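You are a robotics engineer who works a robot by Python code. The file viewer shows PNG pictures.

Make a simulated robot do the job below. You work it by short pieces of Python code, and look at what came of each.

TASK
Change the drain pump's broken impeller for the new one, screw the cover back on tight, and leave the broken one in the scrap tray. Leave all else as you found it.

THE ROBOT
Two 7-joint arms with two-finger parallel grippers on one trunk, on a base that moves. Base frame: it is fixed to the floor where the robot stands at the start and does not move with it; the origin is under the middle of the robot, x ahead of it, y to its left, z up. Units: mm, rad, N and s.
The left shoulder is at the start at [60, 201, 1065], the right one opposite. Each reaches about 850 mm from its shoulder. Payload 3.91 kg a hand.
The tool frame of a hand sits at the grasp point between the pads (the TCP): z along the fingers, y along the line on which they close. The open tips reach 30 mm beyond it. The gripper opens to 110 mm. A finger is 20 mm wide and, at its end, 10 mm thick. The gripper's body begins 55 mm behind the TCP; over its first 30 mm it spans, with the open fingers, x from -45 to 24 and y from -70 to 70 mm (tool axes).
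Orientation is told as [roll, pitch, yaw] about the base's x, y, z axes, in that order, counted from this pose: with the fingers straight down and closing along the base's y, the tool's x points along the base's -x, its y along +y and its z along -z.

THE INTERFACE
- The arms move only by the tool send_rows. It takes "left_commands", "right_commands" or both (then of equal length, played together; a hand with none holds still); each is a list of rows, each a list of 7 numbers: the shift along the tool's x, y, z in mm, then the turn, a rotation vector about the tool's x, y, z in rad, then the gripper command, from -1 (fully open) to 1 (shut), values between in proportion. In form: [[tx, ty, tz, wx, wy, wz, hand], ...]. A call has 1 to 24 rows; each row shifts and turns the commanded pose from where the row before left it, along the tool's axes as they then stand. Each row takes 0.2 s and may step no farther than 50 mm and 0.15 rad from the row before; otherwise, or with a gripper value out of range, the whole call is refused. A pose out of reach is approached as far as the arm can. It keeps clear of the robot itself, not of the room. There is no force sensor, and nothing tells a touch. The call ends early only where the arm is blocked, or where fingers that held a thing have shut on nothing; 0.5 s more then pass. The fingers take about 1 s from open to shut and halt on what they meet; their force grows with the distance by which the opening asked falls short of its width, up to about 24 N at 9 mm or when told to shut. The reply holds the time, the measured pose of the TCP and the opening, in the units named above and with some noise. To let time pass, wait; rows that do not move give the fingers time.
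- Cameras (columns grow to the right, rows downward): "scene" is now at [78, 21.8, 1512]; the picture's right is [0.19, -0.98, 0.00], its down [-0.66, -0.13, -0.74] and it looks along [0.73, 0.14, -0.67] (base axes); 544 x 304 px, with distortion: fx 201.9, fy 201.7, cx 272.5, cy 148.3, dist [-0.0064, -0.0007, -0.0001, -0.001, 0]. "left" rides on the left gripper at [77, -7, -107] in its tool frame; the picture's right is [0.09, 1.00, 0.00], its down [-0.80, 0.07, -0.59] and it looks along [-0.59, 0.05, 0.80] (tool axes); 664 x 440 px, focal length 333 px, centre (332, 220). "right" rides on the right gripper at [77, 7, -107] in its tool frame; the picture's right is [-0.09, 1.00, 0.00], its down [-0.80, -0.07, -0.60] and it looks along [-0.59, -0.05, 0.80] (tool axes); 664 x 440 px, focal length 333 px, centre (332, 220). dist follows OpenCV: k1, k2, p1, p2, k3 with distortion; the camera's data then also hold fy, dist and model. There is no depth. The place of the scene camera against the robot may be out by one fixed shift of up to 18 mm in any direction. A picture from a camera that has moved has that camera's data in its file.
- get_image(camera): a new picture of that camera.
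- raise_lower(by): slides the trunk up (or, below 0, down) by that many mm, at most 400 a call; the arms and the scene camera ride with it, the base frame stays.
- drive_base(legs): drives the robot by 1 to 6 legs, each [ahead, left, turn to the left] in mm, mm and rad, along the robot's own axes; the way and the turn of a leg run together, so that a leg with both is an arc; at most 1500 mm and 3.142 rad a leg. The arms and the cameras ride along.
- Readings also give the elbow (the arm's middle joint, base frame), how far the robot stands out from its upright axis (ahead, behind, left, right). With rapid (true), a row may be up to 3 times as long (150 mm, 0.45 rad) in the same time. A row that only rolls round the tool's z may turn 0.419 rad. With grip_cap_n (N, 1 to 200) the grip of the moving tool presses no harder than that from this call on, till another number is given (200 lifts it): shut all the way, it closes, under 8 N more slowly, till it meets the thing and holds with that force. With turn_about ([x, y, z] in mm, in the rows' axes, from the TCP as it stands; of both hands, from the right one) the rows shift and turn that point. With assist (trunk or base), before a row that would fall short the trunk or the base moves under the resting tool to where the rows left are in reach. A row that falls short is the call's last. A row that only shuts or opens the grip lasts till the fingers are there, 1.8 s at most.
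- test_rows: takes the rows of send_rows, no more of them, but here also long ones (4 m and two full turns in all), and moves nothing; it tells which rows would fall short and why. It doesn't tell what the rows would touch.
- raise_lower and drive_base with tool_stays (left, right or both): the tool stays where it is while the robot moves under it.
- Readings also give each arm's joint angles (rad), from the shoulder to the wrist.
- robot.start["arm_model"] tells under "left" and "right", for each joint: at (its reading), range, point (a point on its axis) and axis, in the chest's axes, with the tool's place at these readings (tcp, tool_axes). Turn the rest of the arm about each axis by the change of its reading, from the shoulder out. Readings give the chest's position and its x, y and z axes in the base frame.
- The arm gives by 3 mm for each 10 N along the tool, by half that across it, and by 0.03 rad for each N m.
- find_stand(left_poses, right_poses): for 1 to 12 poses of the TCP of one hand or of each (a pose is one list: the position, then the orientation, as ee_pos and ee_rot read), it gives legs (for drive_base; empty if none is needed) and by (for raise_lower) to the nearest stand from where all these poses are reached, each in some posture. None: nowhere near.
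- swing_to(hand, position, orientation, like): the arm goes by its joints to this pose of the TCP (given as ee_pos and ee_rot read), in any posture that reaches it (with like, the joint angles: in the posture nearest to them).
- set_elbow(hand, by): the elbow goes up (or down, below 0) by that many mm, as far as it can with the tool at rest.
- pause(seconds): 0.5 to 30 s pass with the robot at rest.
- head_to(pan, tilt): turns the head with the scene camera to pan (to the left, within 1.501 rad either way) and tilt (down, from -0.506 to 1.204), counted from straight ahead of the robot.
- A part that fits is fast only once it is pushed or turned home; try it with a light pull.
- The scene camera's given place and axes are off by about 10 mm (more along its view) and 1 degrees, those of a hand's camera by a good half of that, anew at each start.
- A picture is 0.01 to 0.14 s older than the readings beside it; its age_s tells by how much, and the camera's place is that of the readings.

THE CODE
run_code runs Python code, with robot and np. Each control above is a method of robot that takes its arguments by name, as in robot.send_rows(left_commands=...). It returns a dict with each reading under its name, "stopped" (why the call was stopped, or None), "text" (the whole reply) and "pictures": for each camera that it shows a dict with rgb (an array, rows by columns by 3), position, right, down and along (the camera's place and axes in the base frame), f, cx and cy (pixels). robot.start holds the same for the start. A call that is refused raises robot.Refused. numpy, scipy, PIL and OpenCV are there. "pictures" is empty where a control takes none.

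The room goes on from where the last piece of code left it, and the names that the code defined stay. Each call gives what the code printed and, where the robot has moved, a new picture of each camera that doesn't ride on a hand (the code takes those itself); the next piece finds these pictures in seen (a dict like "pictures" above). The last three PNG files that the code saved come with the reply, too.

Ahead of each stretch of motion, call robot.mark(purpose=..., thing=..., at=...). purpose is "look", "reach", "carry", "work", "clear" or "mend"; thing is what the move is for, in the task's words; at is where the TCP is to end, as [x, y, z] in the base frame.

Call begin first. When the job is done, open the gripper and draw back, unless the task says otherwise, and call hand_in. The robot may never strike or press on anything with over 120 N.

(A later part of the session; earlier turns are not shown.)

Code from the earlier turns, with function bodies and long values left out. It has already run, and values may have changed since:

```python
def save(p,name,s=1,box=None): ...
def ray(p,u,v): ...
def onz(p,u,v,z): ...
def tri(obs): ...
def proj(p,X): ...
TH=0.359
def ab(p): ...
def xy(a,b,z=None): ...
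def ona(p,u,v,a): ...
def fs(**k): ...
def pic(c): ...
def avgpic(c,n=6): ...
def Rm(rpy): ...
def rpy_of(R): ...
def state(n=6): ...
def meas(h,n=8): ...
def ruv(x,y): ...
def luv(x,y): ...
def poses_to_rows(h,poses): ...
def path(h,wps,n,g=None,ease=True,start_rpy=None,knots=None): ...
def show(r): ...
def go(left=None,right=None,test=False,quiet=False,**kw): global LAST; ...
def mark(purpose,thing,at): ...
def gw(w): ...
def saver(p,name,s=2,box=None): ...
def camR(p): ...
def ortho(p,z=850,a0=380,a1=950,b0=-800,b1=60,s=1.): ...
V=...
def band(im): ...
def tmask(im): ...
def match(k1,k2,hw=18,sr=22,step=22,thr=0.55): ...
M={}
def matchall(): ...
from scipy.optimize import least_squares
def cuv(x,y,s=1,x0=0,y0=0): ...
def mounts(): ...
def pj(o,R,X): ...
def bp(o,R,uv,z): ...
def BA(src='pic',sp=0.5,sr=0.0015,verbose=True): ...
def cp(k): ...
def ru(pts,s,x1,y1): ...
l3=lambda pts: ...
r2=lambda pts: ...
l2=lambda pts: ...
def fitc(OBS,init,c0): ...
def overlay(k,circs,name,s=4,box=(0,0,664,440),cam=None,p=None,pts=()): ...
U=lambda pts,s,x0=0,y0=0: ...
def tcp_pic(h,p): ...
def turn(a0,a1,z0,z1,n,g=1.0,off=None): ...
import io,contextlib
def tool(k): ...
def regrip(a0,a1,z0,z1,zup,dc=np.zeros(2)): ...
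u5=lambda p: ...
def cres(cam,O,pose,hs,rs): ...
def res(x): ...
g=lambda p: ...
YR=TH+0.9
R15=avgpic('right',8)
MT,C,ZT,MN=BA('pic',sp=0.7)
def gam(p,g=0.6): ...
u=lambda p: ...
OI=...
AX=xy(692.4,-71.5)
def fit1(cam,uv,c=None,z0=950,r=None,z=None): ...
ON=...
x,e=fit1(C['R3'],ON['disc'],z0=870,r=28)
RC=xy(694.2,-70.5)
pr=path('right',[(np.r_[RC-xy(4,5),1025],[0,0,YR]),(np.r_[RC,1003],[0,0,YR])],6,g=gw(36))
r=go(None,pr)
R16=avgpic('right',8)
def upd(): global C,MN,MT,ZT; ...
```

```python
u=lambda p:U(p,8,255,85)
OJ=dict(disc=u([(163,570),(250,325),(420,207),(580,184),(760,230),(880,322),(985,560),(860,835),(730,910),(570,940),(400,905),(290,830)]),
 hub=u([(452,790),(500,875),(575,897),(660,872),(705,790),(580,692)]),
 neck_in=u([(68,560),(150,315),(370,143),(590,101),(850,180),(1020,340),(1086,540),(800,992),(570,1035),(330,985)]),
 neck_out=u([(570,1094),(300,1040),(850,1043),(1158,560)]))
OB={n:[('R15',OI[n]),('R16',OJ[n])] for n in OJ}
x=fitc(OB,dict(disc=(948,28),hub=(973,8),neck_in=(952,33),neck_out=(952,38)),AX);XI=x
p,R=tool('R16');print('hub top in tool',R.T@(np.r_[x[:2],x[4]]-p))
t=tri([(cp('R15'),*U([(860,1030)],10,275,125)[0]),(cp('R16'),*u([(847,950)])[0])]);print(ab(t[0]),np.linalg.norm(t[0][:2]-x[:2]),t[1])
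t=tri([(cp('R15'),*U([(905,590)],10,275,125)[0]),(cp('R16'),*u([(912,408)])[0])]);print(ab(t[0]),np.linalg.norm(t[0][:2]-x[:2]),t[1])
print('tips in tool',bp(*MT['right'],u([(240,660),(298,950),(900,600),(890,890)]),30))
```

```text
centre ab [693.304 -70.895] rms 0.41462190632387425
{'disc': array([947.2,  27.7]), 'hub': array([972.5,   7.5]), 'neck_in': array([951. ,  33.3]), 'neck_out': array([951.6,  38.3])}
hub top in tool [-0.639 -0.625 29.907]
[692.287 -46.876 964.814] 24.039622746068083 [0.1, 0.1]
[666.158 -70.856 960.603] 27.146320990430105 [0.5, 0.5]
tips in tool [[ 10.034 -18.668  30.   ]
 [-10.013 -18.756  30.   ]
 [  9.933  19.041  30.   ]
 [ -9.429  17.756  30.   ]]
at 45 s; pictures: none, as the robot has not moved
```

```python
RC=RC+(Rm([0,0,YR])@np.array([-.6,-.6,0]))[:2]
def rp(z,g,c=None,y=None): return (np.r_[RC if c is None else c,z],Rm([0,0,YR if y is None else y]),g)
pr=[rp(997,gw(33)),rp(992,gw(30)),rp(992,1.)]
mark('reach','broken impeller',pr[-1][0])
r=go(None,pr)
R17=avgpic('right',8);V['R17']=('right',R17,r);upd()
print(ab(tool('R17')[0]),rpy_of(tool('R17')[1]),ab(RC))
save(gam(R17),'r.png',8,(255,85,415,235))
```

```text
t 46.0 stopped None
left ab [ 473.6   -9.3 1031.7] rot [-0.002, -0.002, -0.295] err [-1.5  0.2  1.7] [-0.002 -0.001 -0.004] w 87.3 
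   q [-0.222, 0.36, 0.096, 1.805, -0.407, 1.126, -0.515] elbow [ 190.   32. 1370.]
right ab [694.1 -70.9 992.7] rot [0.002, 0.0, 1.255] err [-0.7 -0.8  0.7] [ 0.001  0.002 -0.004] w 14.7 
   q [-0.456, 1.087, -0.099, 0.82, -0.234, 1.381, -0.054] elbow [ 487. -306. 1257.]
[693.453 -70.814 992.1  ] [0.002 0.    1.257] [695.043 -70.403]
at 46 s; pictures: scene, r.png
```

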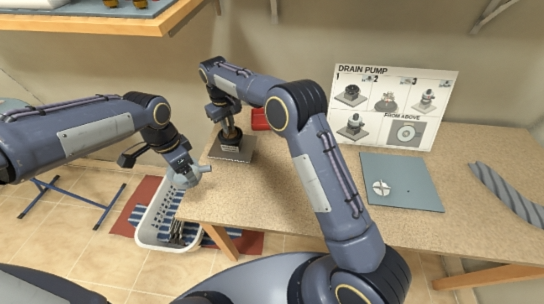

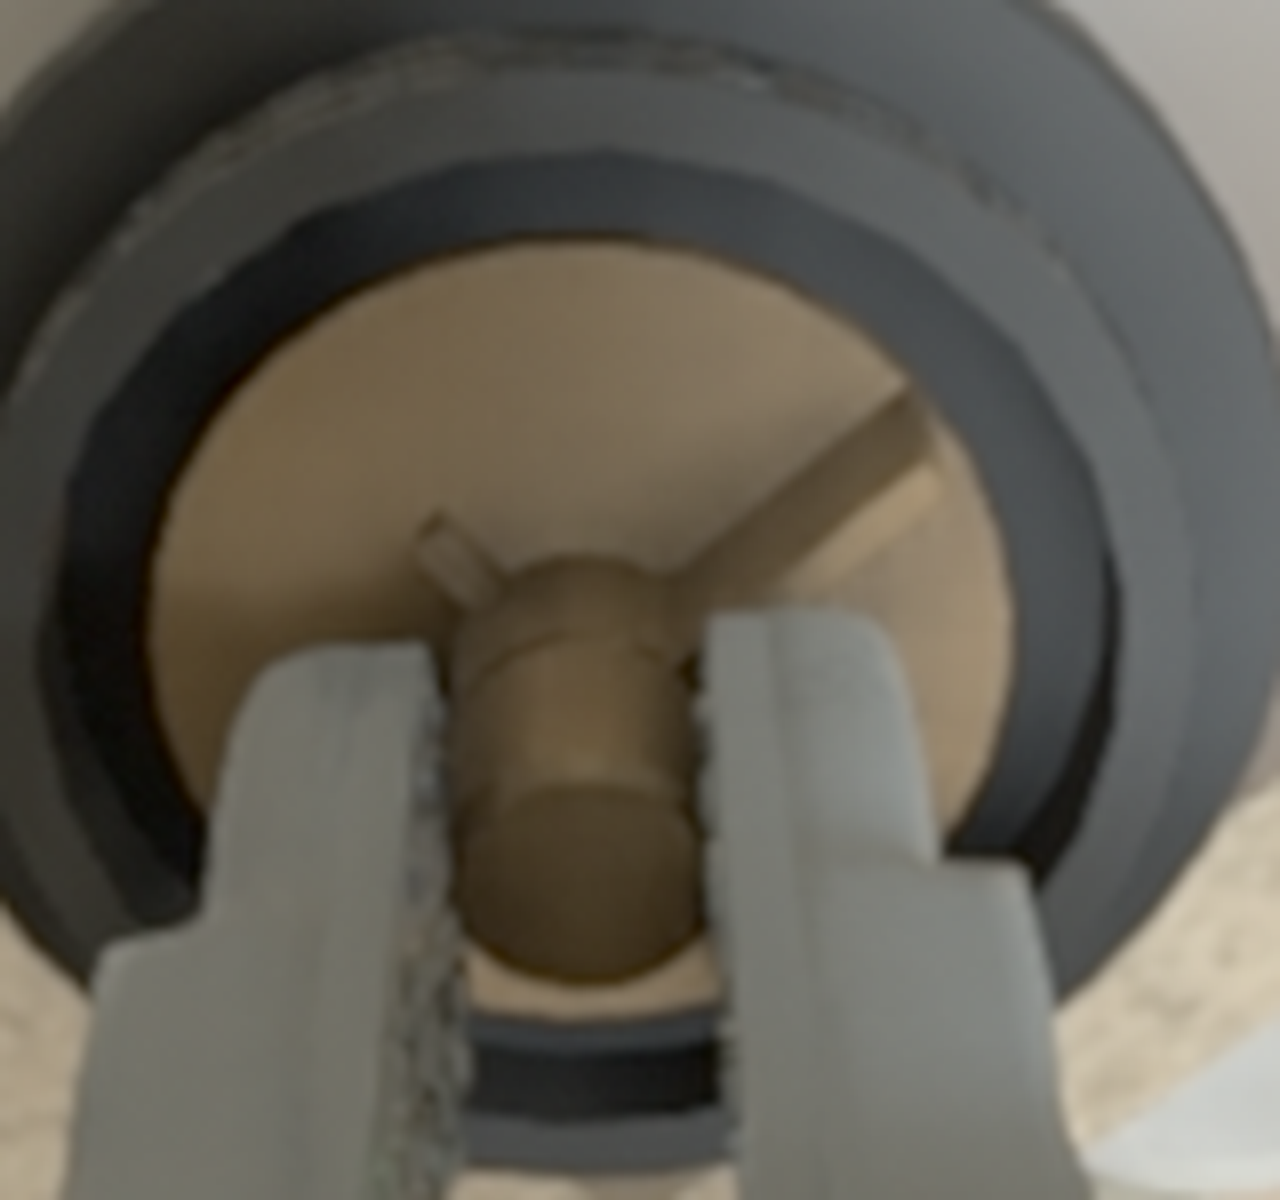

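```python
pr=[rp(z,1.) for z in(994,996,998,1000)]
mark('work','broken impeller',pr[-1][0])
r=go(None,pr)
R18=avgpic('right',5);S18=avgpic('scene',3)
save(gam(R18),'r.png',8,(255,85,415,235));save(S18,'s.png',10,(190,80,300,180))
```

```text
t 47.1 stopped None
left ab [ 473.8   -9.4 1031.6] rot [-0.002, -0.002, -0.295] err [-1.3  0.2  1.6] [-0.002 -0.001 -0.004] w 87.3 
   q [-0.222, 0.36, 0.096, 1.805, -0.407, 1.126, -0.515] elbow [ 190.   29. 1370.]
right ab [694.1 -71.6 999.3] rot [0.002, 0.0, 1.255] err [-0.5 -1.5 -0.7] [ 0.001  0.002 -0.004] w 14.7 
   q [-0.459, 1.08, -0.098, 0.808, -0.234, 1.4, -0.056] elbow [ 488. -302. 1261.]
at 47 s; pictures: scene, r.png, s.png
```

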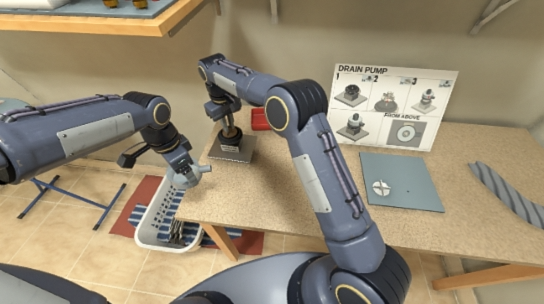

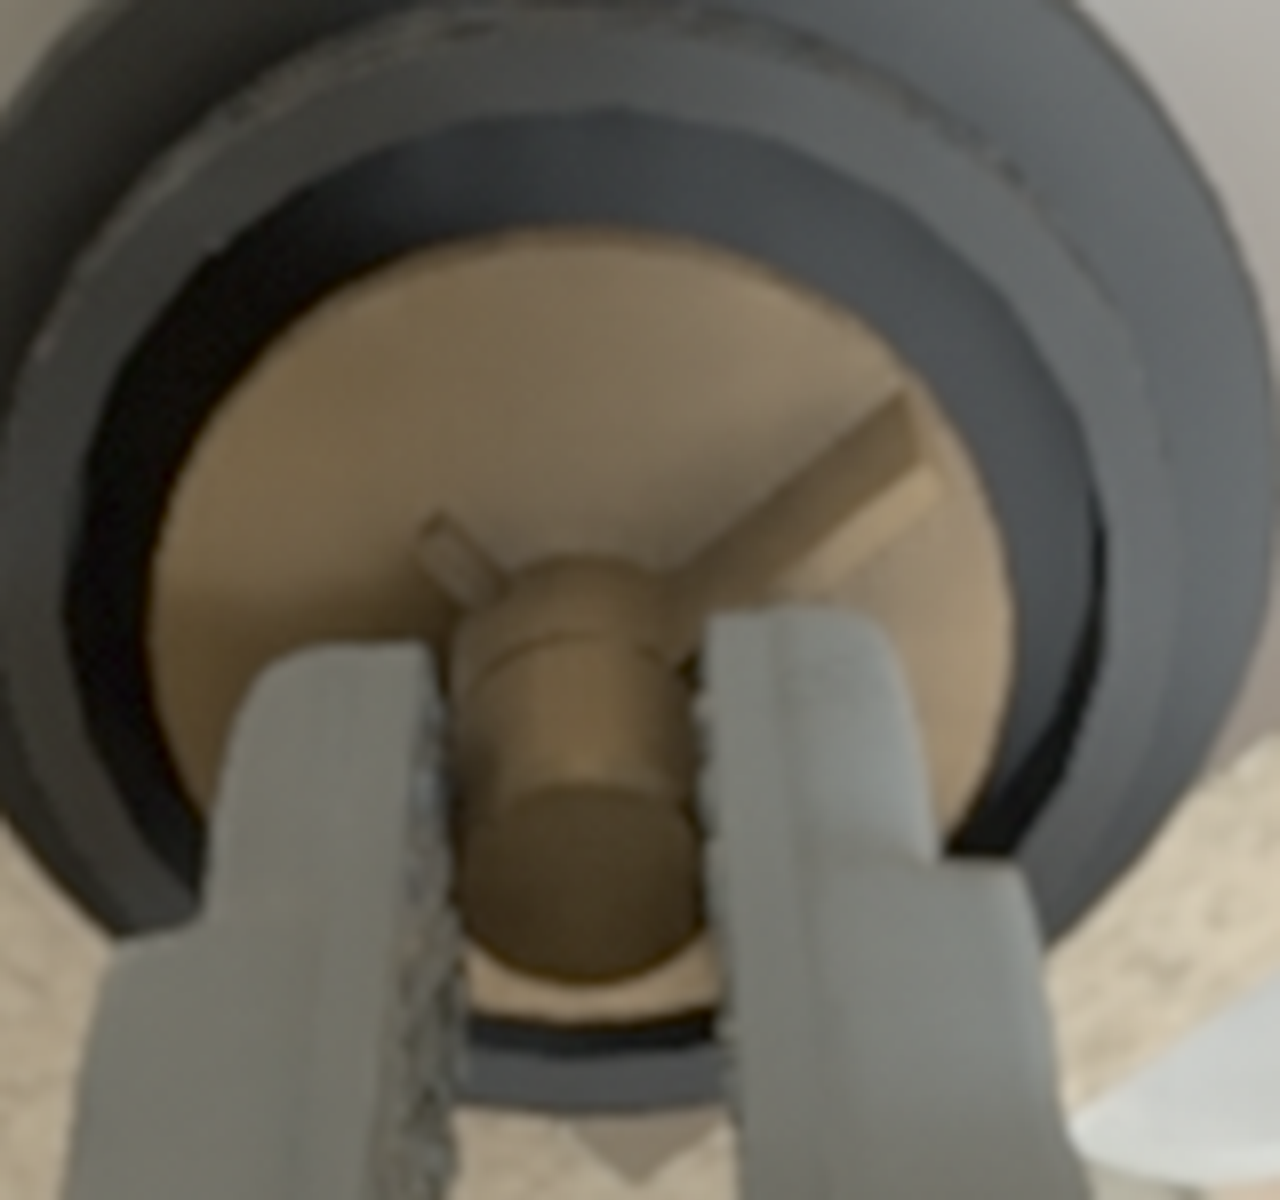

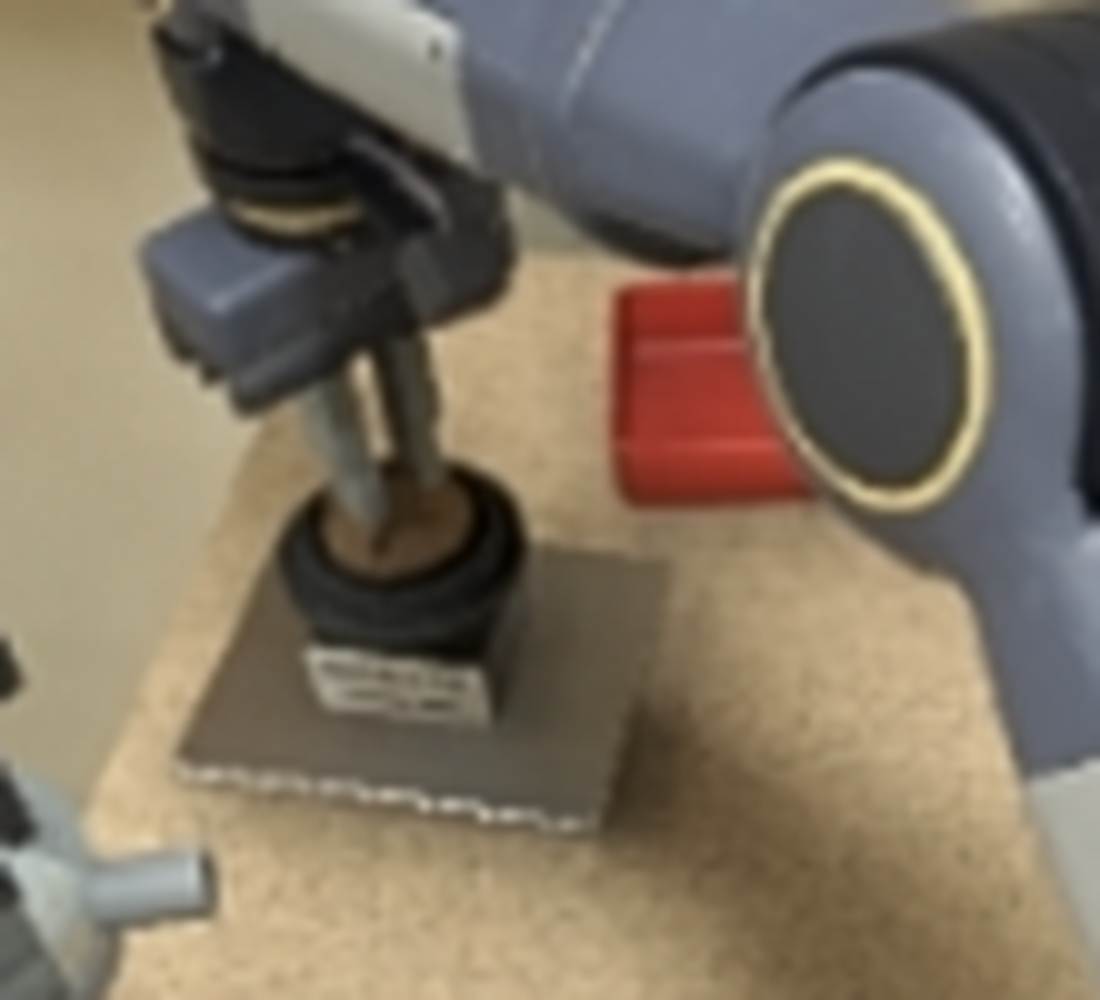

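```python
pr=path('right',[(np.r_[RC,1028],[0,0,YR]),(xy(735,-120,1030),[0,-0.02,TH+0.78])],6,knots=[0,.5,1])
mark('carry','broken impeller',xy(853,-207,914))
r=go(None,pr)
R19=avgpic('right',10);V['R19']=('right',R19,r);upd()
save(R19,'r.png',2)
c=pj(*C['R19'],np.r_[XI[:2],955])[0].astype(int);bx=(c[0]-30,c[1]-30,c[0]+30,c[1]+30);print(bx)
save(gam(R19),'r2.png',16,bx)
```

```text
t 48.9 stopped None
left ab [ 473.8   -9.5 1031.7] rot [-0.002, 0.0, -0.295] err [-1.3  0.1  1.7] [-0.002  0.001 -0.004] w 87.3 
   q [-0.222, 0.36, 0.096, 1.805, -0.407, 1.126, -0.515] elbow [ 193.   28. 1371.]
right ab [ 733.9 -121.6 1030.2] rot [0.001, -0.021, 1.139] err [-0.5 -1.9  0.2] [0.001 0.    0.   ] w 14.7 
   q [-0.382, 1.012, -0.126, 0.78, -0.227, 1.442, -0.052] elbow [ 497. -331. 1268.]
(np.int64(408), np.int64(110), np.int64(468), np.int64(170))
at 49 s; pictures: scene, r.png, r2.png
```

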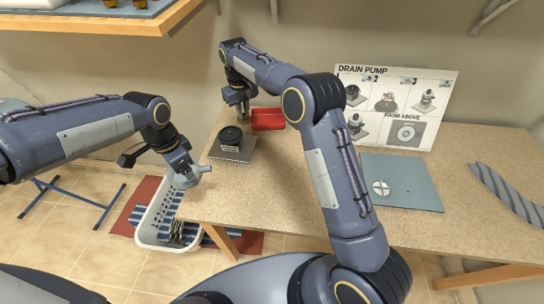

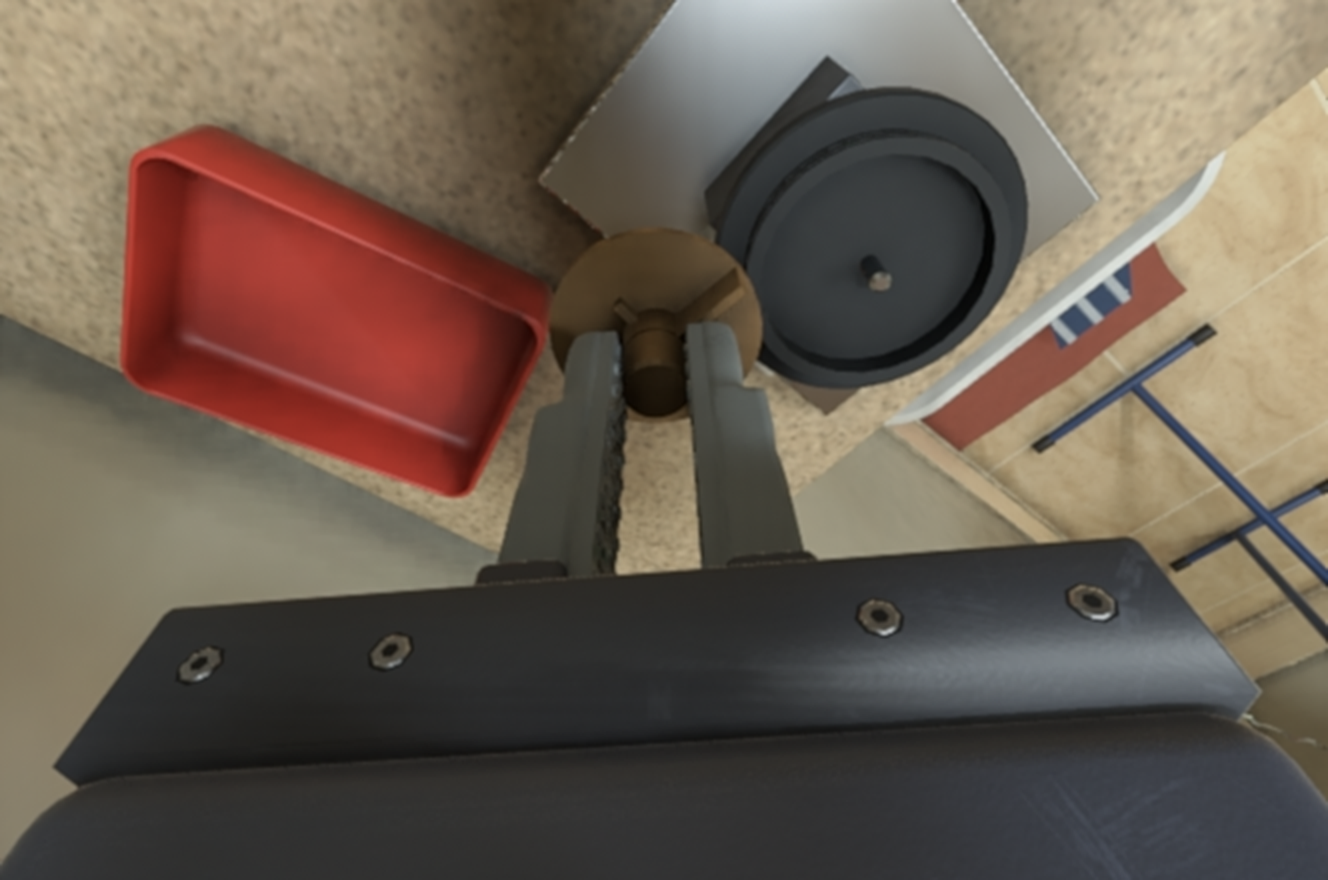

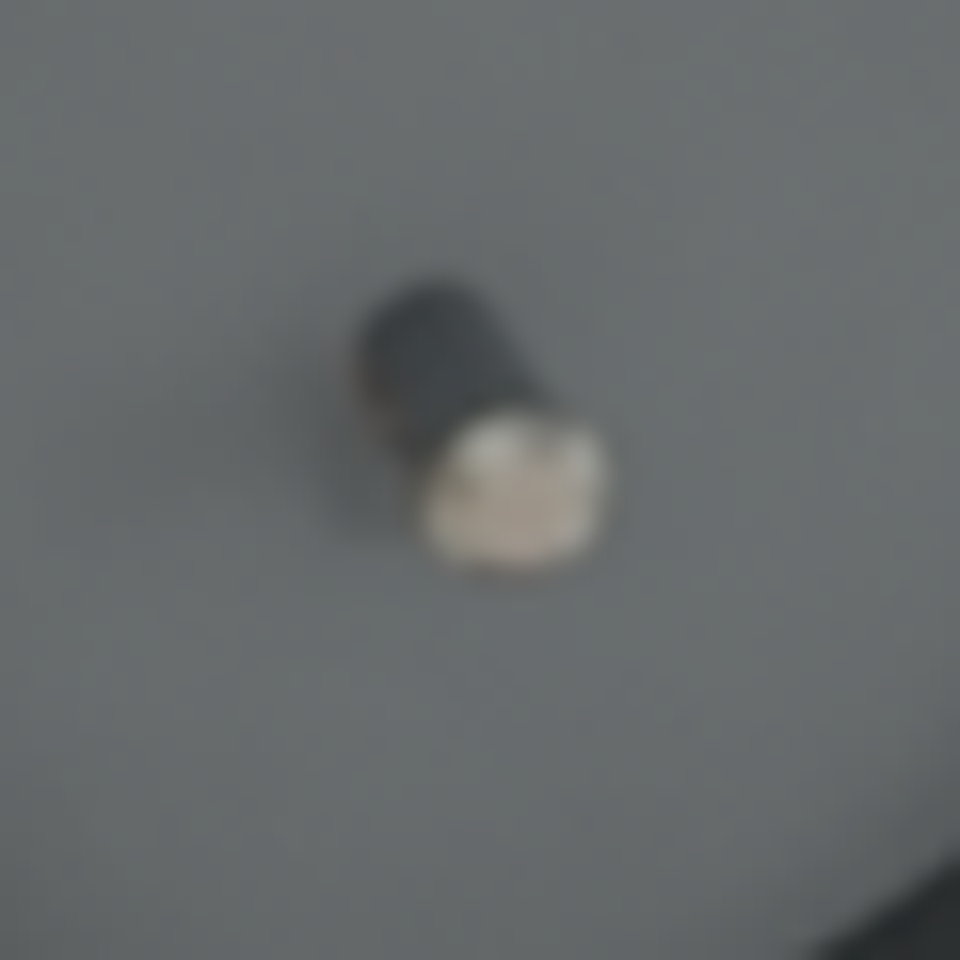

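```python
def zon(k,uv,c):
    zs=np.arange(850,1000,.1);d=[np.linalg.norm(bp(*C[k],uv,z)[0,:2]-c) for z in zs];return round(zs[np.argmin(d)],1),round(min(d),2)
print('shaft top',zon('R19',U([(520,505)],16,408,110),XI[:2]),'base',zon('R19',U([(437,355)],16,408,110),XI[:2]))
for n,a,b in[('rimFR',(73,229),(134,154)),('rimFL',(430,398),(546,326)),('rimBL',(352,528),(462,496)),('rimBR',(45,398),(124,376)),('floorBR',(100,367),(180,338)),('floorBL',(365,482),(468,445))]:
    x,e=tri([(cp('R15'),*cuv(*a,2)),(cp('R19'),*cuv(*b,2))]);print(n,ab(x),e)
x,e=tri([(cp('R15'),*cuv(430,398,2)),(cp('R19'),*cuv(546,326,2)),(cp('L4'),*cuv(1012,100,2)),(cp('L5'),*cuv(1100,143,2))]);print('rimFL',ab(x),e)
x,e=tri([(cp('R15'),*cuv(73,229,2)),(cp('R19'),*cuv(134,154,2)),(cp('L4'),*cuv(1254,321,2)),(cp('L7'),*cuv(19,428,2))]);print('rimFR',ab(x),e)
print([ab(q).round(0) for q in bp(*C['R19'],U([(134,154),(546,326),(462,496),(124,376)],2),x[2])])
print([ab(q).round(0) for q in bp(*C['R19'],U([(180,338),(468,445)],2),862)],ZT)
```

```text
shaft top (np.float64(956.3), np.float64(0.41)) base (np.float64(943.5), np.float64(0.74))
rimFR [ 820.163 -265.402  909.671] [0.3, 0.3]
rimFL [ 792.91  -127.939  904.065] [0.5, 0.5]
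rimBL [ 901.274 -107.788  895.089] [0.3, 0.3]
rimBR [ 930.193 -252.635  893.116] [0.2, 0.2]
floorBR [ 912.843 -244.732  875.657] [0.6, 0.6]
floorBL [ 894.438 -114.891  867.591] [0.5, 0.5]
rimFL [ 796.8   -127.307  899.411] [0.8, 1.4, 1.1, 1.3]
rimFR [ 825.738 -267.958  900.224] [2.2, 0.9, 2.4, 0.8]
[array([ 826., -269.,  900.]), array([ 795., -128.,  900.]), array([ 896., -110.,  900.]), array([ 922., -250.,  900.])]
[array([ 925., -248.,  862.]), array([ 899., -114.,  862.])] 859.4546468608979
at 49 s; pictures: none, as the robot has not moved
```

```python
eT=[0,-0.11,TH+0.45];pT=xy(858,-204,866.3)-47.6*Rm(eT)[:,2]
pr=path('right',[(np.r_[pT[:2]-xy(4,-3),972],eT),(pT,eT)],9,knots=[0,.58,1])
for p,R,g in pr: print(ab(p+47.6*R[:,2]).round(0),end=' ')
_=go(None,pr,test=True);assert 'every row' in _['text']
mark('carry','broken impeller',pT)
r=go(None,pr)
R20=avgpic('right',3);save(R20,'r.png',2)
```

```text
[ 755. -133.  977.] [ 791. -157.  966.] [ 821. -178.  954.] [ 843. -193.  941.] [ 854. -201.  927.] [ 856. -202.  911.] [ 857. -203.  894.] [ 858. -204.  876.] [ 858. -204.  866.] right_commands 9 max step 44.5 0.107
every row is in reach
t 51.5 stopped None
left ab [ 473.1  -10.5 1030.2] rot [-0.002, 0.0, -0.295] err [-1.6 -1.1  0.2] [-0.002  0.001 -0.004] w 87.3 
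   q [-0.222, 0.358, 0.096, 1.805, -0.407, 1.126, -0.515] elbow [ 193.   28. 1371.]
right ab [ 850.6 -206.9  914.3] rot [0.002, -0.109, 0.811] err [-2.3 -1.6  0.7] [0.001 0.002 0.002] w 14.7 
   q [-0.115, 1.206, -0.178, 0.621, -0.19, 1.23, 0.023] elbow [ 559. -357. 1189.]
at 52 s; pictures: scene, r.png
```

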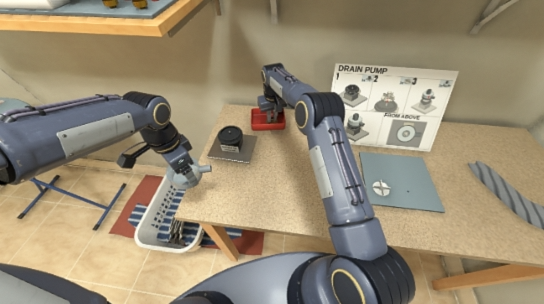

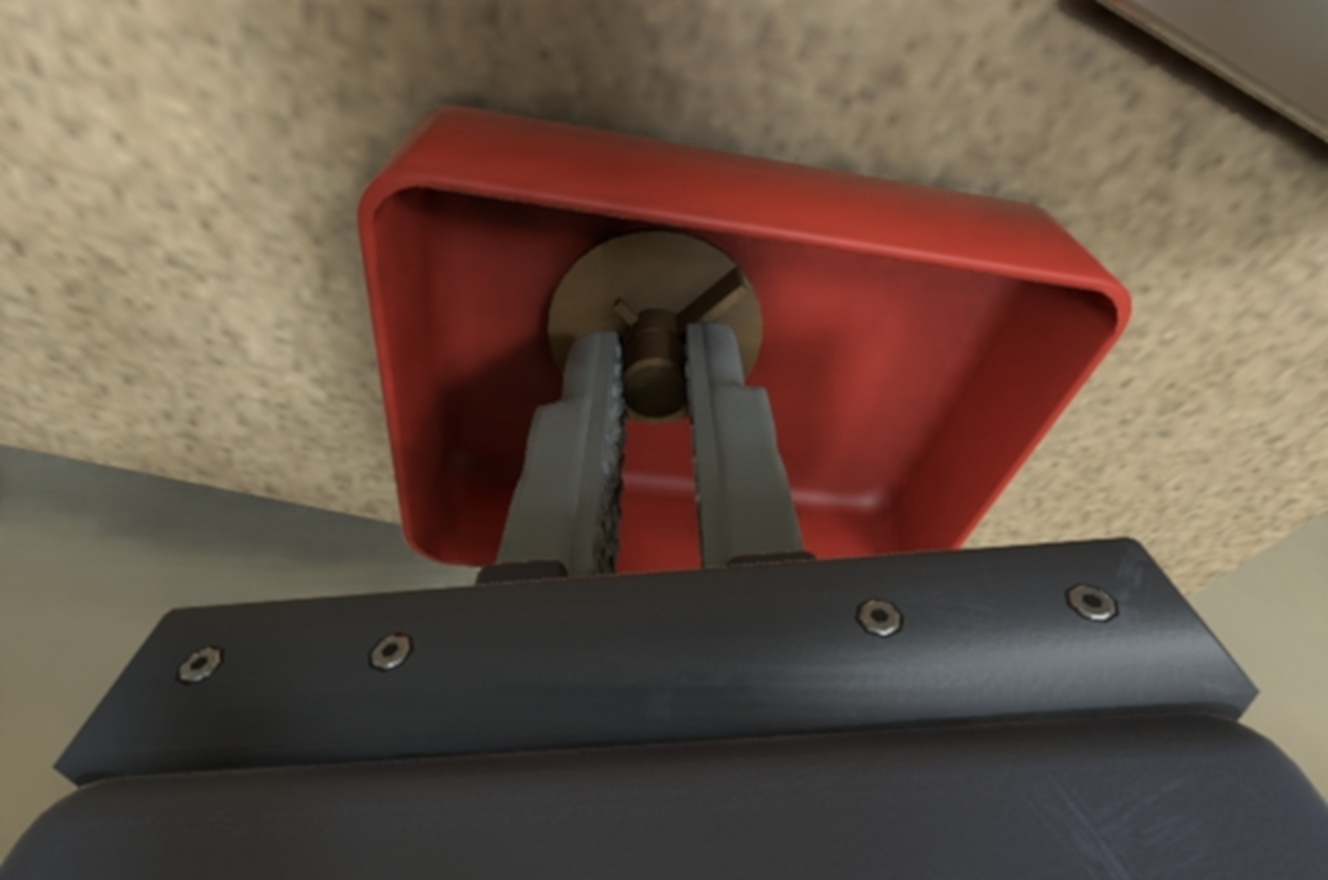

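```python
g=gw(36)
pr=[(pT-[0,0,1.5],Rm(eT),1.),(pT-[0,0,1.5],Rm(eT),g)]
mark('clear','broken impeller',pT)
r=go(None,pr,quiet=True);print(r['right_gripper_width'],ab(r['right_ee_pos']))
x,e=fit1(C['R3'],ON['disc'],z0=870,r=27.8);NC=x[:2];print(ab(x[:3]))
YN=TH+0.92
pr=path('right',[(np.r_[pT[:2]-xy(10,4),965],[0,-.09,TH+.47]),(xy(690,-370,1010),[0,0,TH+.7]),(np.r_[NC+xy(3,15),975],[0,0,YN]),(np.r_[NC,930],[0,0,YN])],16)
_=go(None,pr,test=True);assert 'every row' in _['text']
mark('reach','new impeller',pr[-1][0])
r=go(None,pr)
R21=avgpic('right',8);V['R21']=('right',R21,r);upd();S21=avgpic('scene',3)
print(ab(tool('R21')[0]),rpy_of(tool('R21')[1]))
save(R21,'r0.png',2);save(R21,'r.png',8,(255,85,415,235));save(S21,'s.png',10,(190,80,300,180))
```

```text
35.7 [ 852.48  -207.113  912.5  ]
[ 576.078 -626.712  868.41 ]
right_commands 16 max step 48.6 0.05
every row is in reach
t 57.0 stopped None
left ab [ 473.4  -11.1 1030.3] rot [-0.002, 0.0, -0.295] err [-1.1 -1.6  0.3] [-0.002  0.001 -0.004] w 87.3 
   q [-0.222, 0.361, 0.096, 1.801, -0.407, 1.126, -0.517] elbow [ 192.   26. 1370.]
right ab [ 575.5 -626.8  929.2] rot [0.002, -0.002, 1.279] err [-0.5 -0.3 -0.8] [0.002 0.001 0.   ] w 35.7 
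   q [0.408, 0.194, -0.419, 1.986, -0.237, 0.735, -1.192] elbow [ 372. -574. 1369.]
[ 575.604 -627.285  929.556] [ 0.002 -0.002  1.279]
at 57 s; pictures: scene, r0.png, r.png, s.png
```

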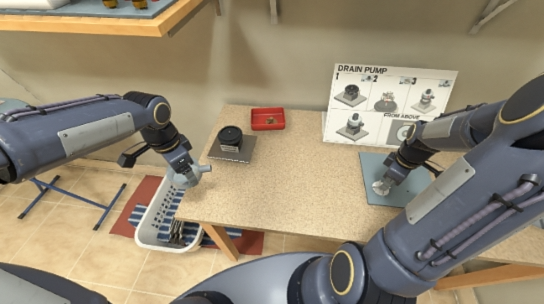

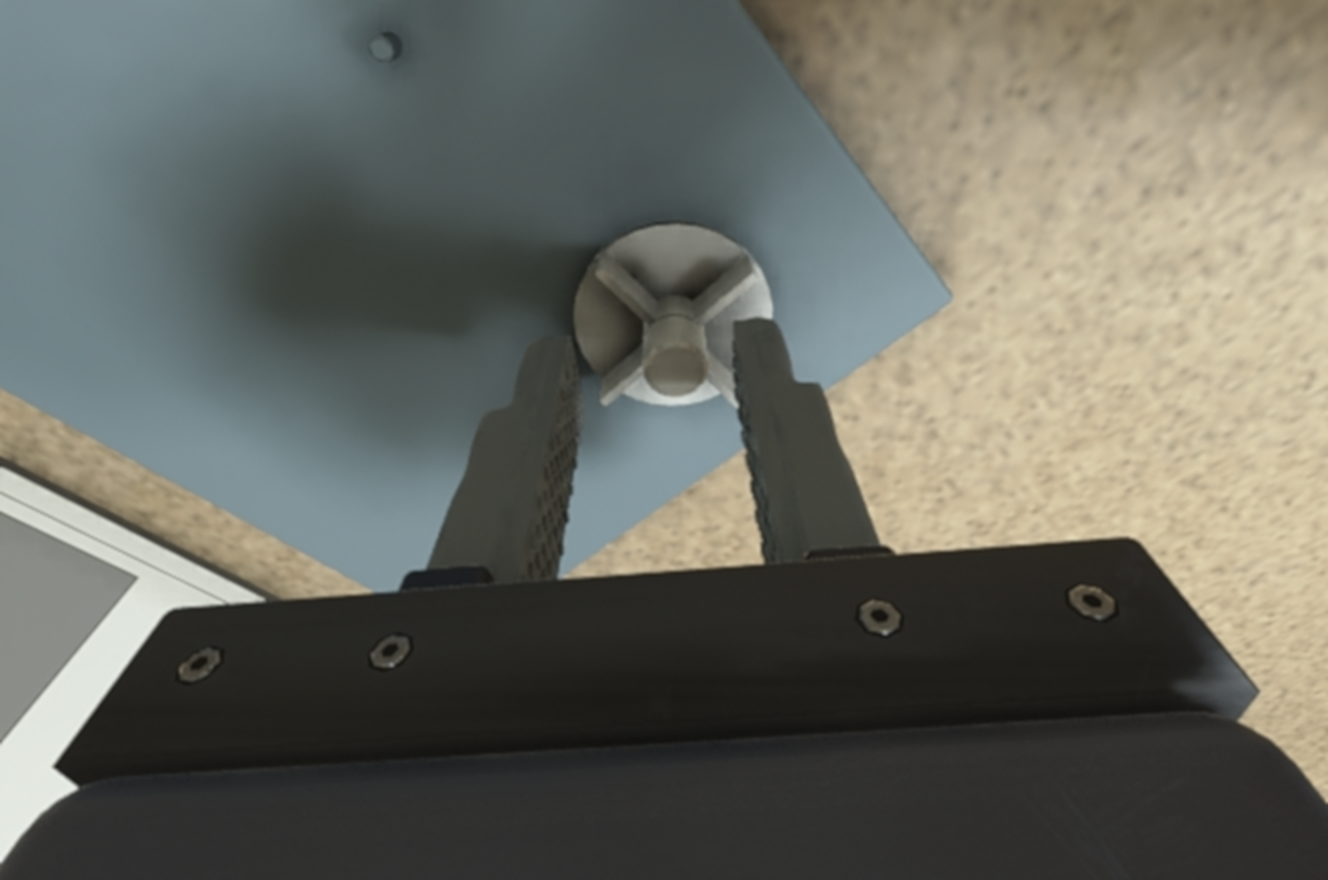

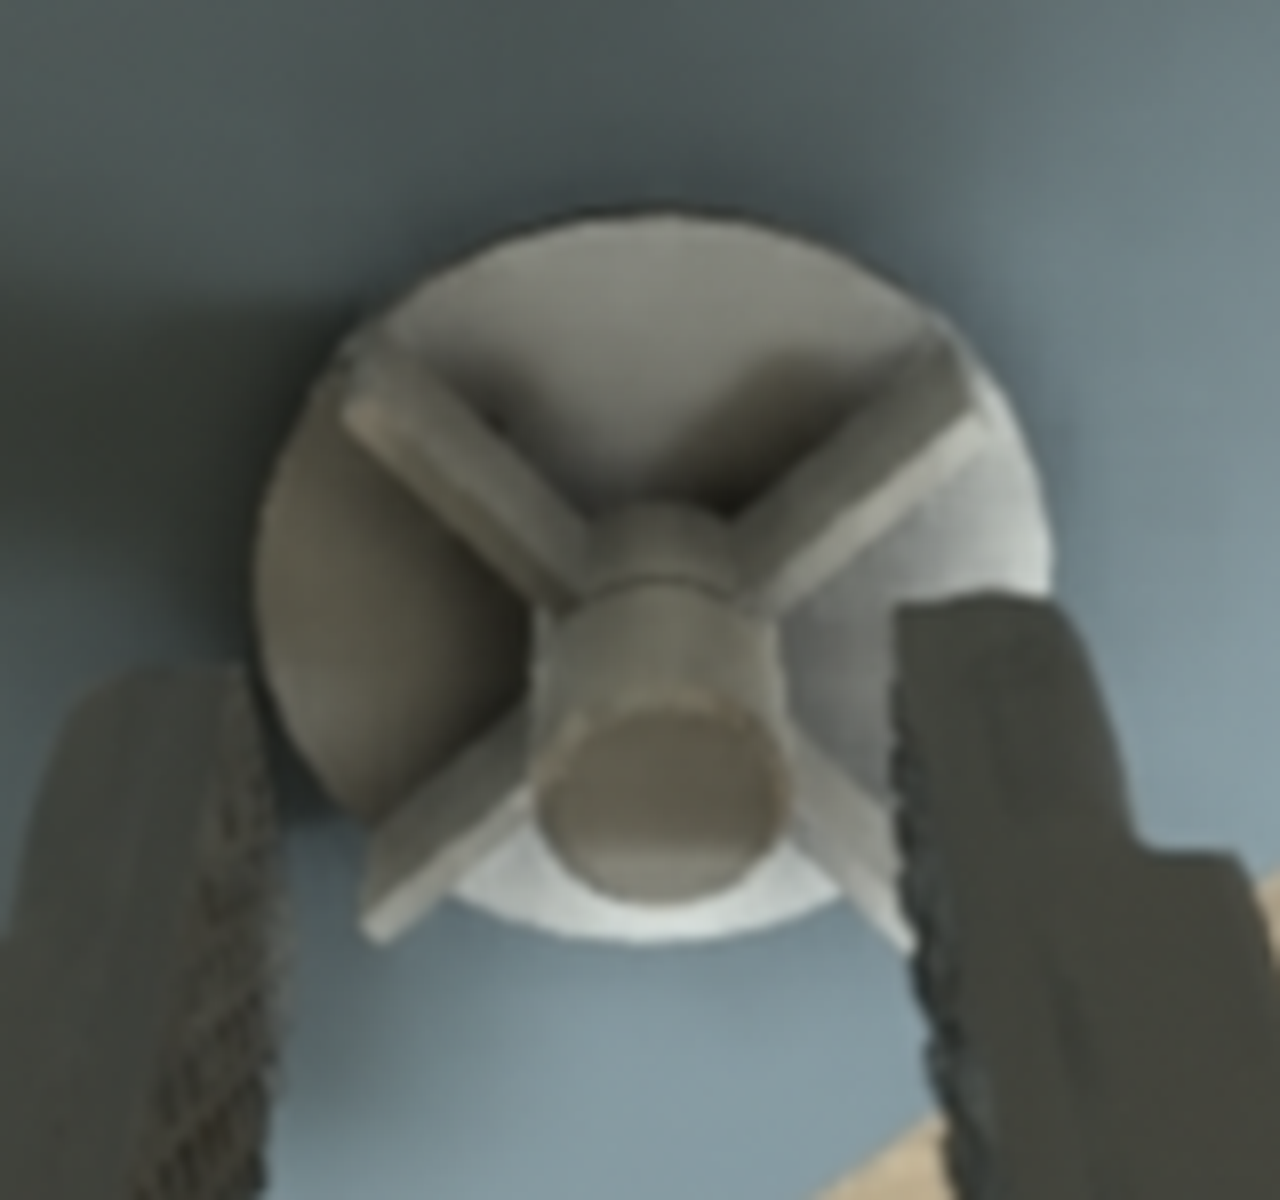

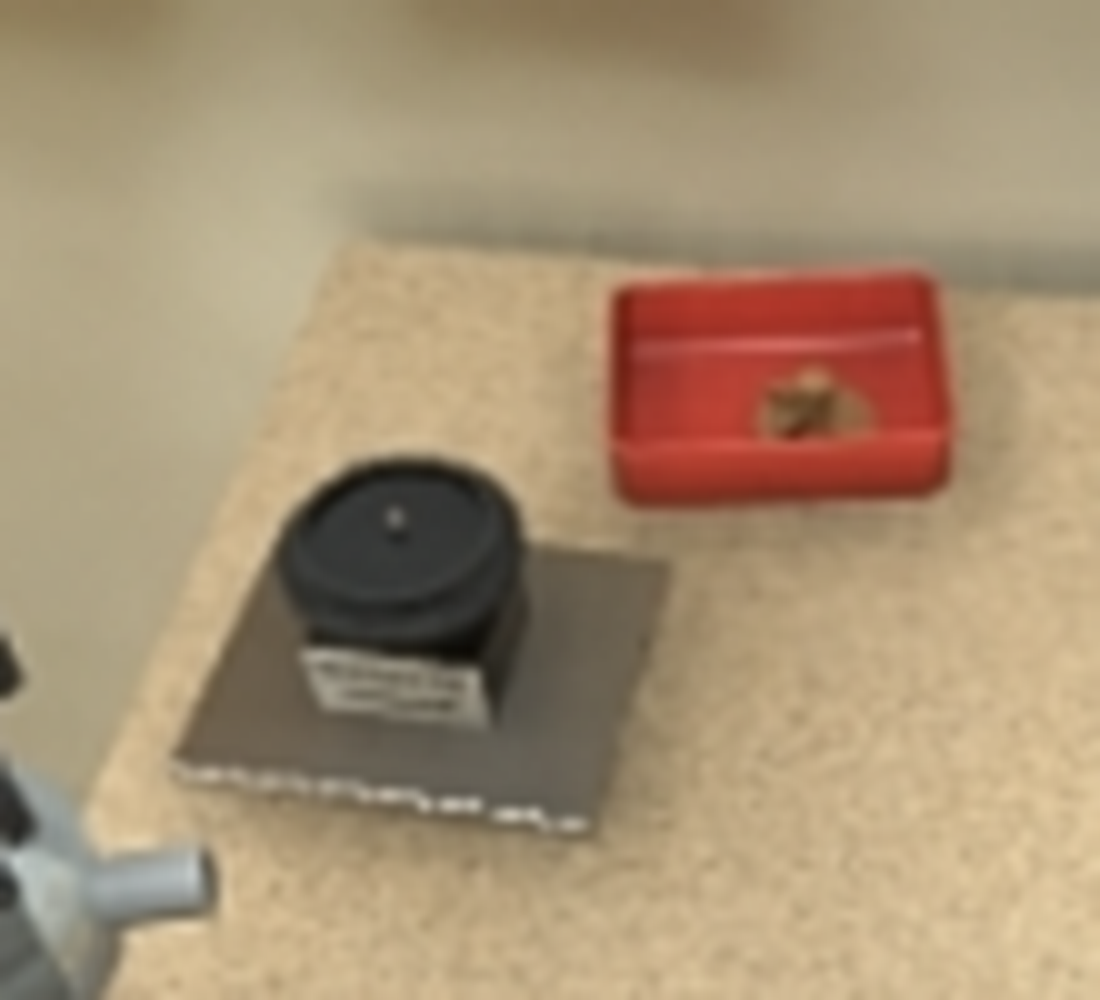

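```python
OK_=dict(disc=u([(253,590),(310,400),(480,250),(665,214),(850,262),(1000,390),(1055,560),(835,893),(650,942),(470,902),(330,790)]),
 hub=u([(535,795),(580,882),(660,906),(745,880),(790,795),(665,706)]))
x=fitc({n:[('R3',ON[n]),('R21',OK_[n])] for n in ON},dict(disc=(870,28),hub=(895,8)),NC)
p,R=tool('R21');print('hub in tool',R.T@(np.r_[x[:2],x[4]]-p),'disc',R.T@(np.r_[x[:2],x[2]]-p))
def fitimp(cam,O,z0,r=27.8,h=25.3):
    f=lambda x:np.r_[np.linalg.norm(bp(*cam,O['disc'],x[2])[:,:2]-x[:2],axis=1)-r,np.linalg.norm(bp(*cam,O['hub'],x[2]+h)[:,:2]-x[:2],axis=1)-x[3]]
    s=least_squares(f,np.r_[bp(*cam,O['disc'],z0).mean(0),8]);return s.x
for k,O,z in(('R16',OJ,947),('R21',OK_,870)):
    y=fitimp(C[k],O,z);p,R=tool(k);print(k,ab(y[:3]),y[3],R.T@(y[:3]-p))
t=tri([(cp('R3'),*ru([(1023,817)],2,664,440)[0]),(cp('R21'),*cuv(742,0,2))])
print('board corner',(lambda t:(ab(t[0]),t[1]))(tri([(cp('R3'),*ru([(657,644)],2,664,440)[0]),(cp('R21'),*cuv(952,297,2))])))
for q in[(353,410),(980,420),(370,935)]:
    d=ab(bp(*C['R21'],u([q]),x[2]+13)[0,:2]-x[:2]);print(np.linalg.norm(d),np.arctan2(d[1],d[0]))
```

```text
centre ab [ 574.046 -621.806] rms 0.5094647999314588
{'disc': array([871.7,  27.2]), 'hub': array([897.2,   8. ])}
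hub in tool [-3.351  4.489 32.407] disc [-3.299  4.435 57.889]
R16 [694.273 -70.098 945.831] 7.468272358110678 [-1.699 -0.748 57.357]
R21 [ 575.429 -620.1    867.783] 7.705682252326608 [-5.486  4.359 61.793]
board corner (array([ 576.492, -537.035,  909.577]), [81.6, 81.6])
27.048468767900214 -1.5714880905600666
26.994088325604668 -3.1074998425045197
26.34482650972742 -0.00919131285473573
at 57 s; pictures: none, as the robot has not moved
```

```python
print([(k,len(m)) for k,m in M.items() if 'R21' in k and len(m)])
for n,a,b in[('corner',(1023,818),(952,297)),('peg',(999,622),(384,48))]:
    t=tri([(cp('R3'),*ru([a],2,664,440)[0]),(cp('R21'),*cuv(*b,2))]);print(n,ab(t[0]),t[1])
from scipy.ndimage import map_coordinates,gaussian_filter1d
def edges(p,cam,c,z,r,angs,w=2.5,Q=np.eye(3)):
    im=p['rgb'].astype(float);out=[]
    for t in angs:
        d=Q@np.array([np.cos(t),np.sin(t),0]);X=np.r_[c,z]+r*d
        a=pj(*cam,X)[0];tg=pj(*cam,X+Q@np.array([-np.sin(t),np.cos(t),0])*.1)[0]-a;n=np.array([tg[1],-tg[0]]);n/=np.linalg.norm(n)
        s=np.arange(-w-1,w+1.01,.1);q=a+s[:,None]*n
        pr_=np.stack([map_coordinates(im[...,i],[q[:,1],q[:,0]],order=1) for i in range(3)],1)
        g=np.linalg.norm(gaussian_filter1d(pr_,5,axis=0,order=1),axis=1);g[np.abs(s)>w]=0
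        out.append(a+s[g.argmax()]*n)
    return np.array(out)
def tang(k,uvs,c,z): d=bp(*C[k],uvs,z)[:,:2]-c;return np.arctan2(d[:,1],d[:,0])
for k,c,z,pts in(('R16',XI[:2],947.2,[(165,620),(163,570),(170,500),(200,400),(250,325),(950,420),(975,490),(985,560),(860,835),(730,910),(650,932),(570,940),(490,930),(400,905),(330,860)]),
                 ('R21',x[:2],871.7,[(330,790),(280,710),(258,640),(253,590),(265,490),(310,400),(1000,390),(1040,470),(1055,560),(820,900),(740,930),(650,942),(560,932),(480,905)])):
    e=edges(V[k][1],C[k],c,z,27.4,tang(k,u(pts),c,z));y,sd=fit1(C[k],e,z0=z,r=27.5);p,R=tool(k);print(k,ab(y[:3]),sd,R.T@(y[:3]-p))
```

```text
[(('R0', 'R21'), 1), (('L15', 'R21'), 1)]
corner [ 514.797 -573.622  867.639] [0.3, 0.3]
peg [ 574.635 -710.974  875.663] [0.5, 0.5]
R16 [694.336 -69.957 945.37 ] 0.06 [-1.849 -0.71  57.818]
R21 [ 575.024 -620.613  868.78 ] 0.09 [-4.834  4.373 60.795]
at 57 s; pictures: none, as the robot has not moved
```

```python
NC2=NC+(Rm([0,0,YN])@np.array([-3.4,4.5,0]))[:2]
pr=[rp(926,gw(34),NC+(NC2-NC)*.7,YN),rp(921,gw(32),NC2,YN),rp(916.8,gw(30),NC2,YN),rp(916.8,1.,NC2,YN)]
mark('reach','new impeller',pr[-1][0])
r=go(None,pr)
R22=avgpic('right',8);save(R22,'r.png',8,(255,85,415,235))
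```

```text
t 58.7 stopped None
left ab [ 473.4  -11.1 1030.3] rot [-0.002, 0.0, -0.295] err [-1.1 -1.6  0.3] [-0.002  0.001 -0.004] w 87.3 
   q [-0.222, 0.361, 0.096, 1.801, -0.407, 1.126, -0.517] elbow [ 192.   26. 1370.]
right ab [ 574.4 -622.1  915.8] rot [0.006, 0.002, 1.28] err [ 0.1 -0.8 -1. ] [-0.     0.006  0.001] w 14.7 
   q [0.412, 0.227, -0.415, 2.007, -0.234, 0.688, -1.183] elbow [ 382. -574. 1364.]
at 59 s; pictures: scene, r.png
```

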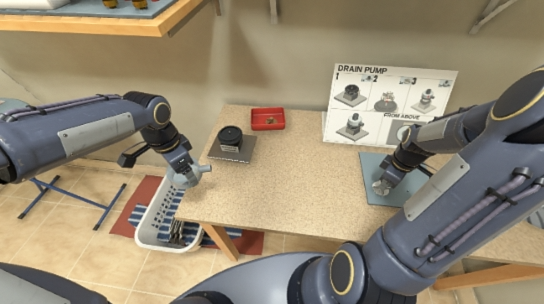

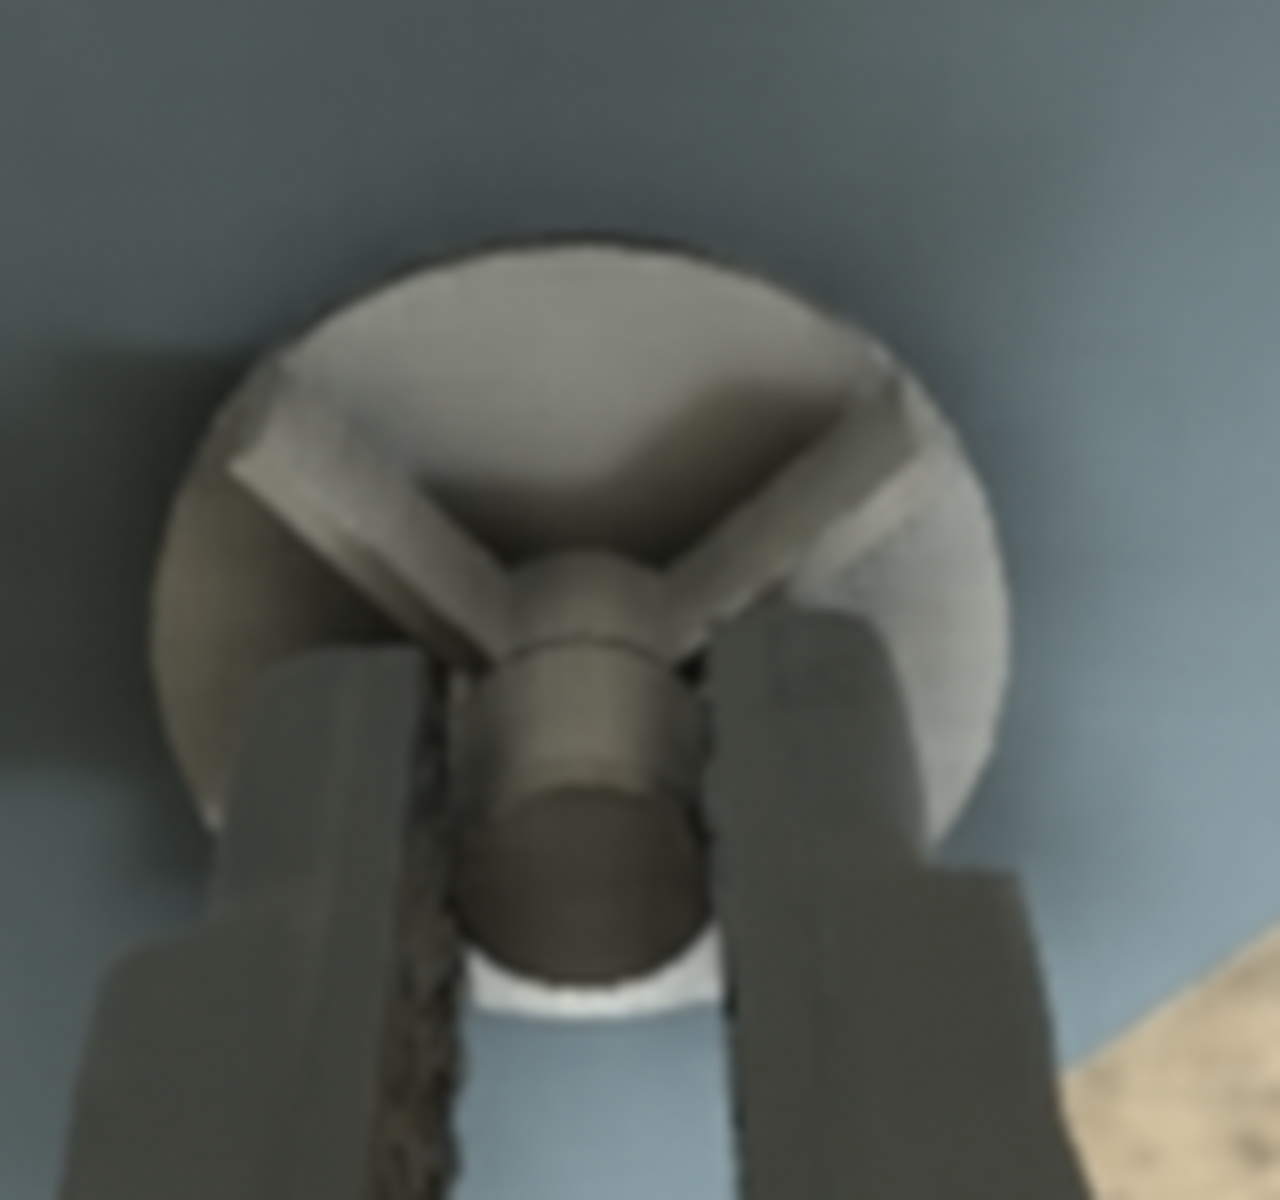

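```python
V['R22']=('right',R22,r)
pr=path('right',[(np.r_[NC2,948],[0,0,YN]),(xy(635,-350,1035),[0,0,YR]),(np.r_[RC-xy(2,8),1035],[0,0,YR]),(np.r_[RC,1009],[0,0,YR])],19,knots=[0,.13,.5,.87,1])
_=go(None,pr,test=True)
if np.linalg.norm(np.array(poses_to_rows('right',pr))[:,:3],axis=1).max()>49:
    pr=path('right',[(np.r_[NC2,948],[0,0,YN]),(xy(635,-350,1035),[0,0,YR]),(np.r_[RC-xy(2,8),1035],[0,0,YR]),(np.r_[RC,1009],[0,0,YR])],23,knots=[0,.12,.5,.88,1]);_=go(None,pr,test=True)
assert 'every row' in _['text']
mark('carry','new impeller',pr[-1][0])
r=go(None,pr)
R23=avgpic('right',8);V['R23']=('right',R23,r);upd()
for k in('R17','R23'):
    p,R=tool(k);print(k,ab(p),rpy_of(R),'bore',ab(p+47.6*R[:,2]))
save(gam(R23),'r.png',8,(255,85,415,235))
```

```text
right_commands 19 max step 56.6 0.004
every row is in reach
right_commands 23 max step 45.4 0.004
every row is in reach
t 64.5 stopped None
left ab [ 473.   -10.1 1030.1] rot [-0.002, 0.0, -0.295] err [-1.8 -0.8  0.1] [-0.002  0.001 -0.004] w 87.3 
   q [-0.222, 0.36, 0.096, 1.805, -0.407, 1.126, -0.515] elbow [ 192.   28. 1370.]
right ab [ 692.9  -72.2 1009.3] rot [0.001, 0.001, 1.26] err [-1.4 -2.5  0.3] [-0.001  0.001  0.001] w 14.7 
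   q [-0.429, 1.068, -0.007, 0.801, -0.314, 1.428, -0.026] elbow [ 495. -313. 1260.]
R17 [693.523 -70.81  992.147] [0.002 0.    1.257] bore [693.433 -70.752 944.547]
R23 [ 692.562  -72.188 1008.89 ] [0.001 0.001 1.26 ] bore [692.497 -72.198 961.29 ]
at 65 s; pictures: scene, r.png
```

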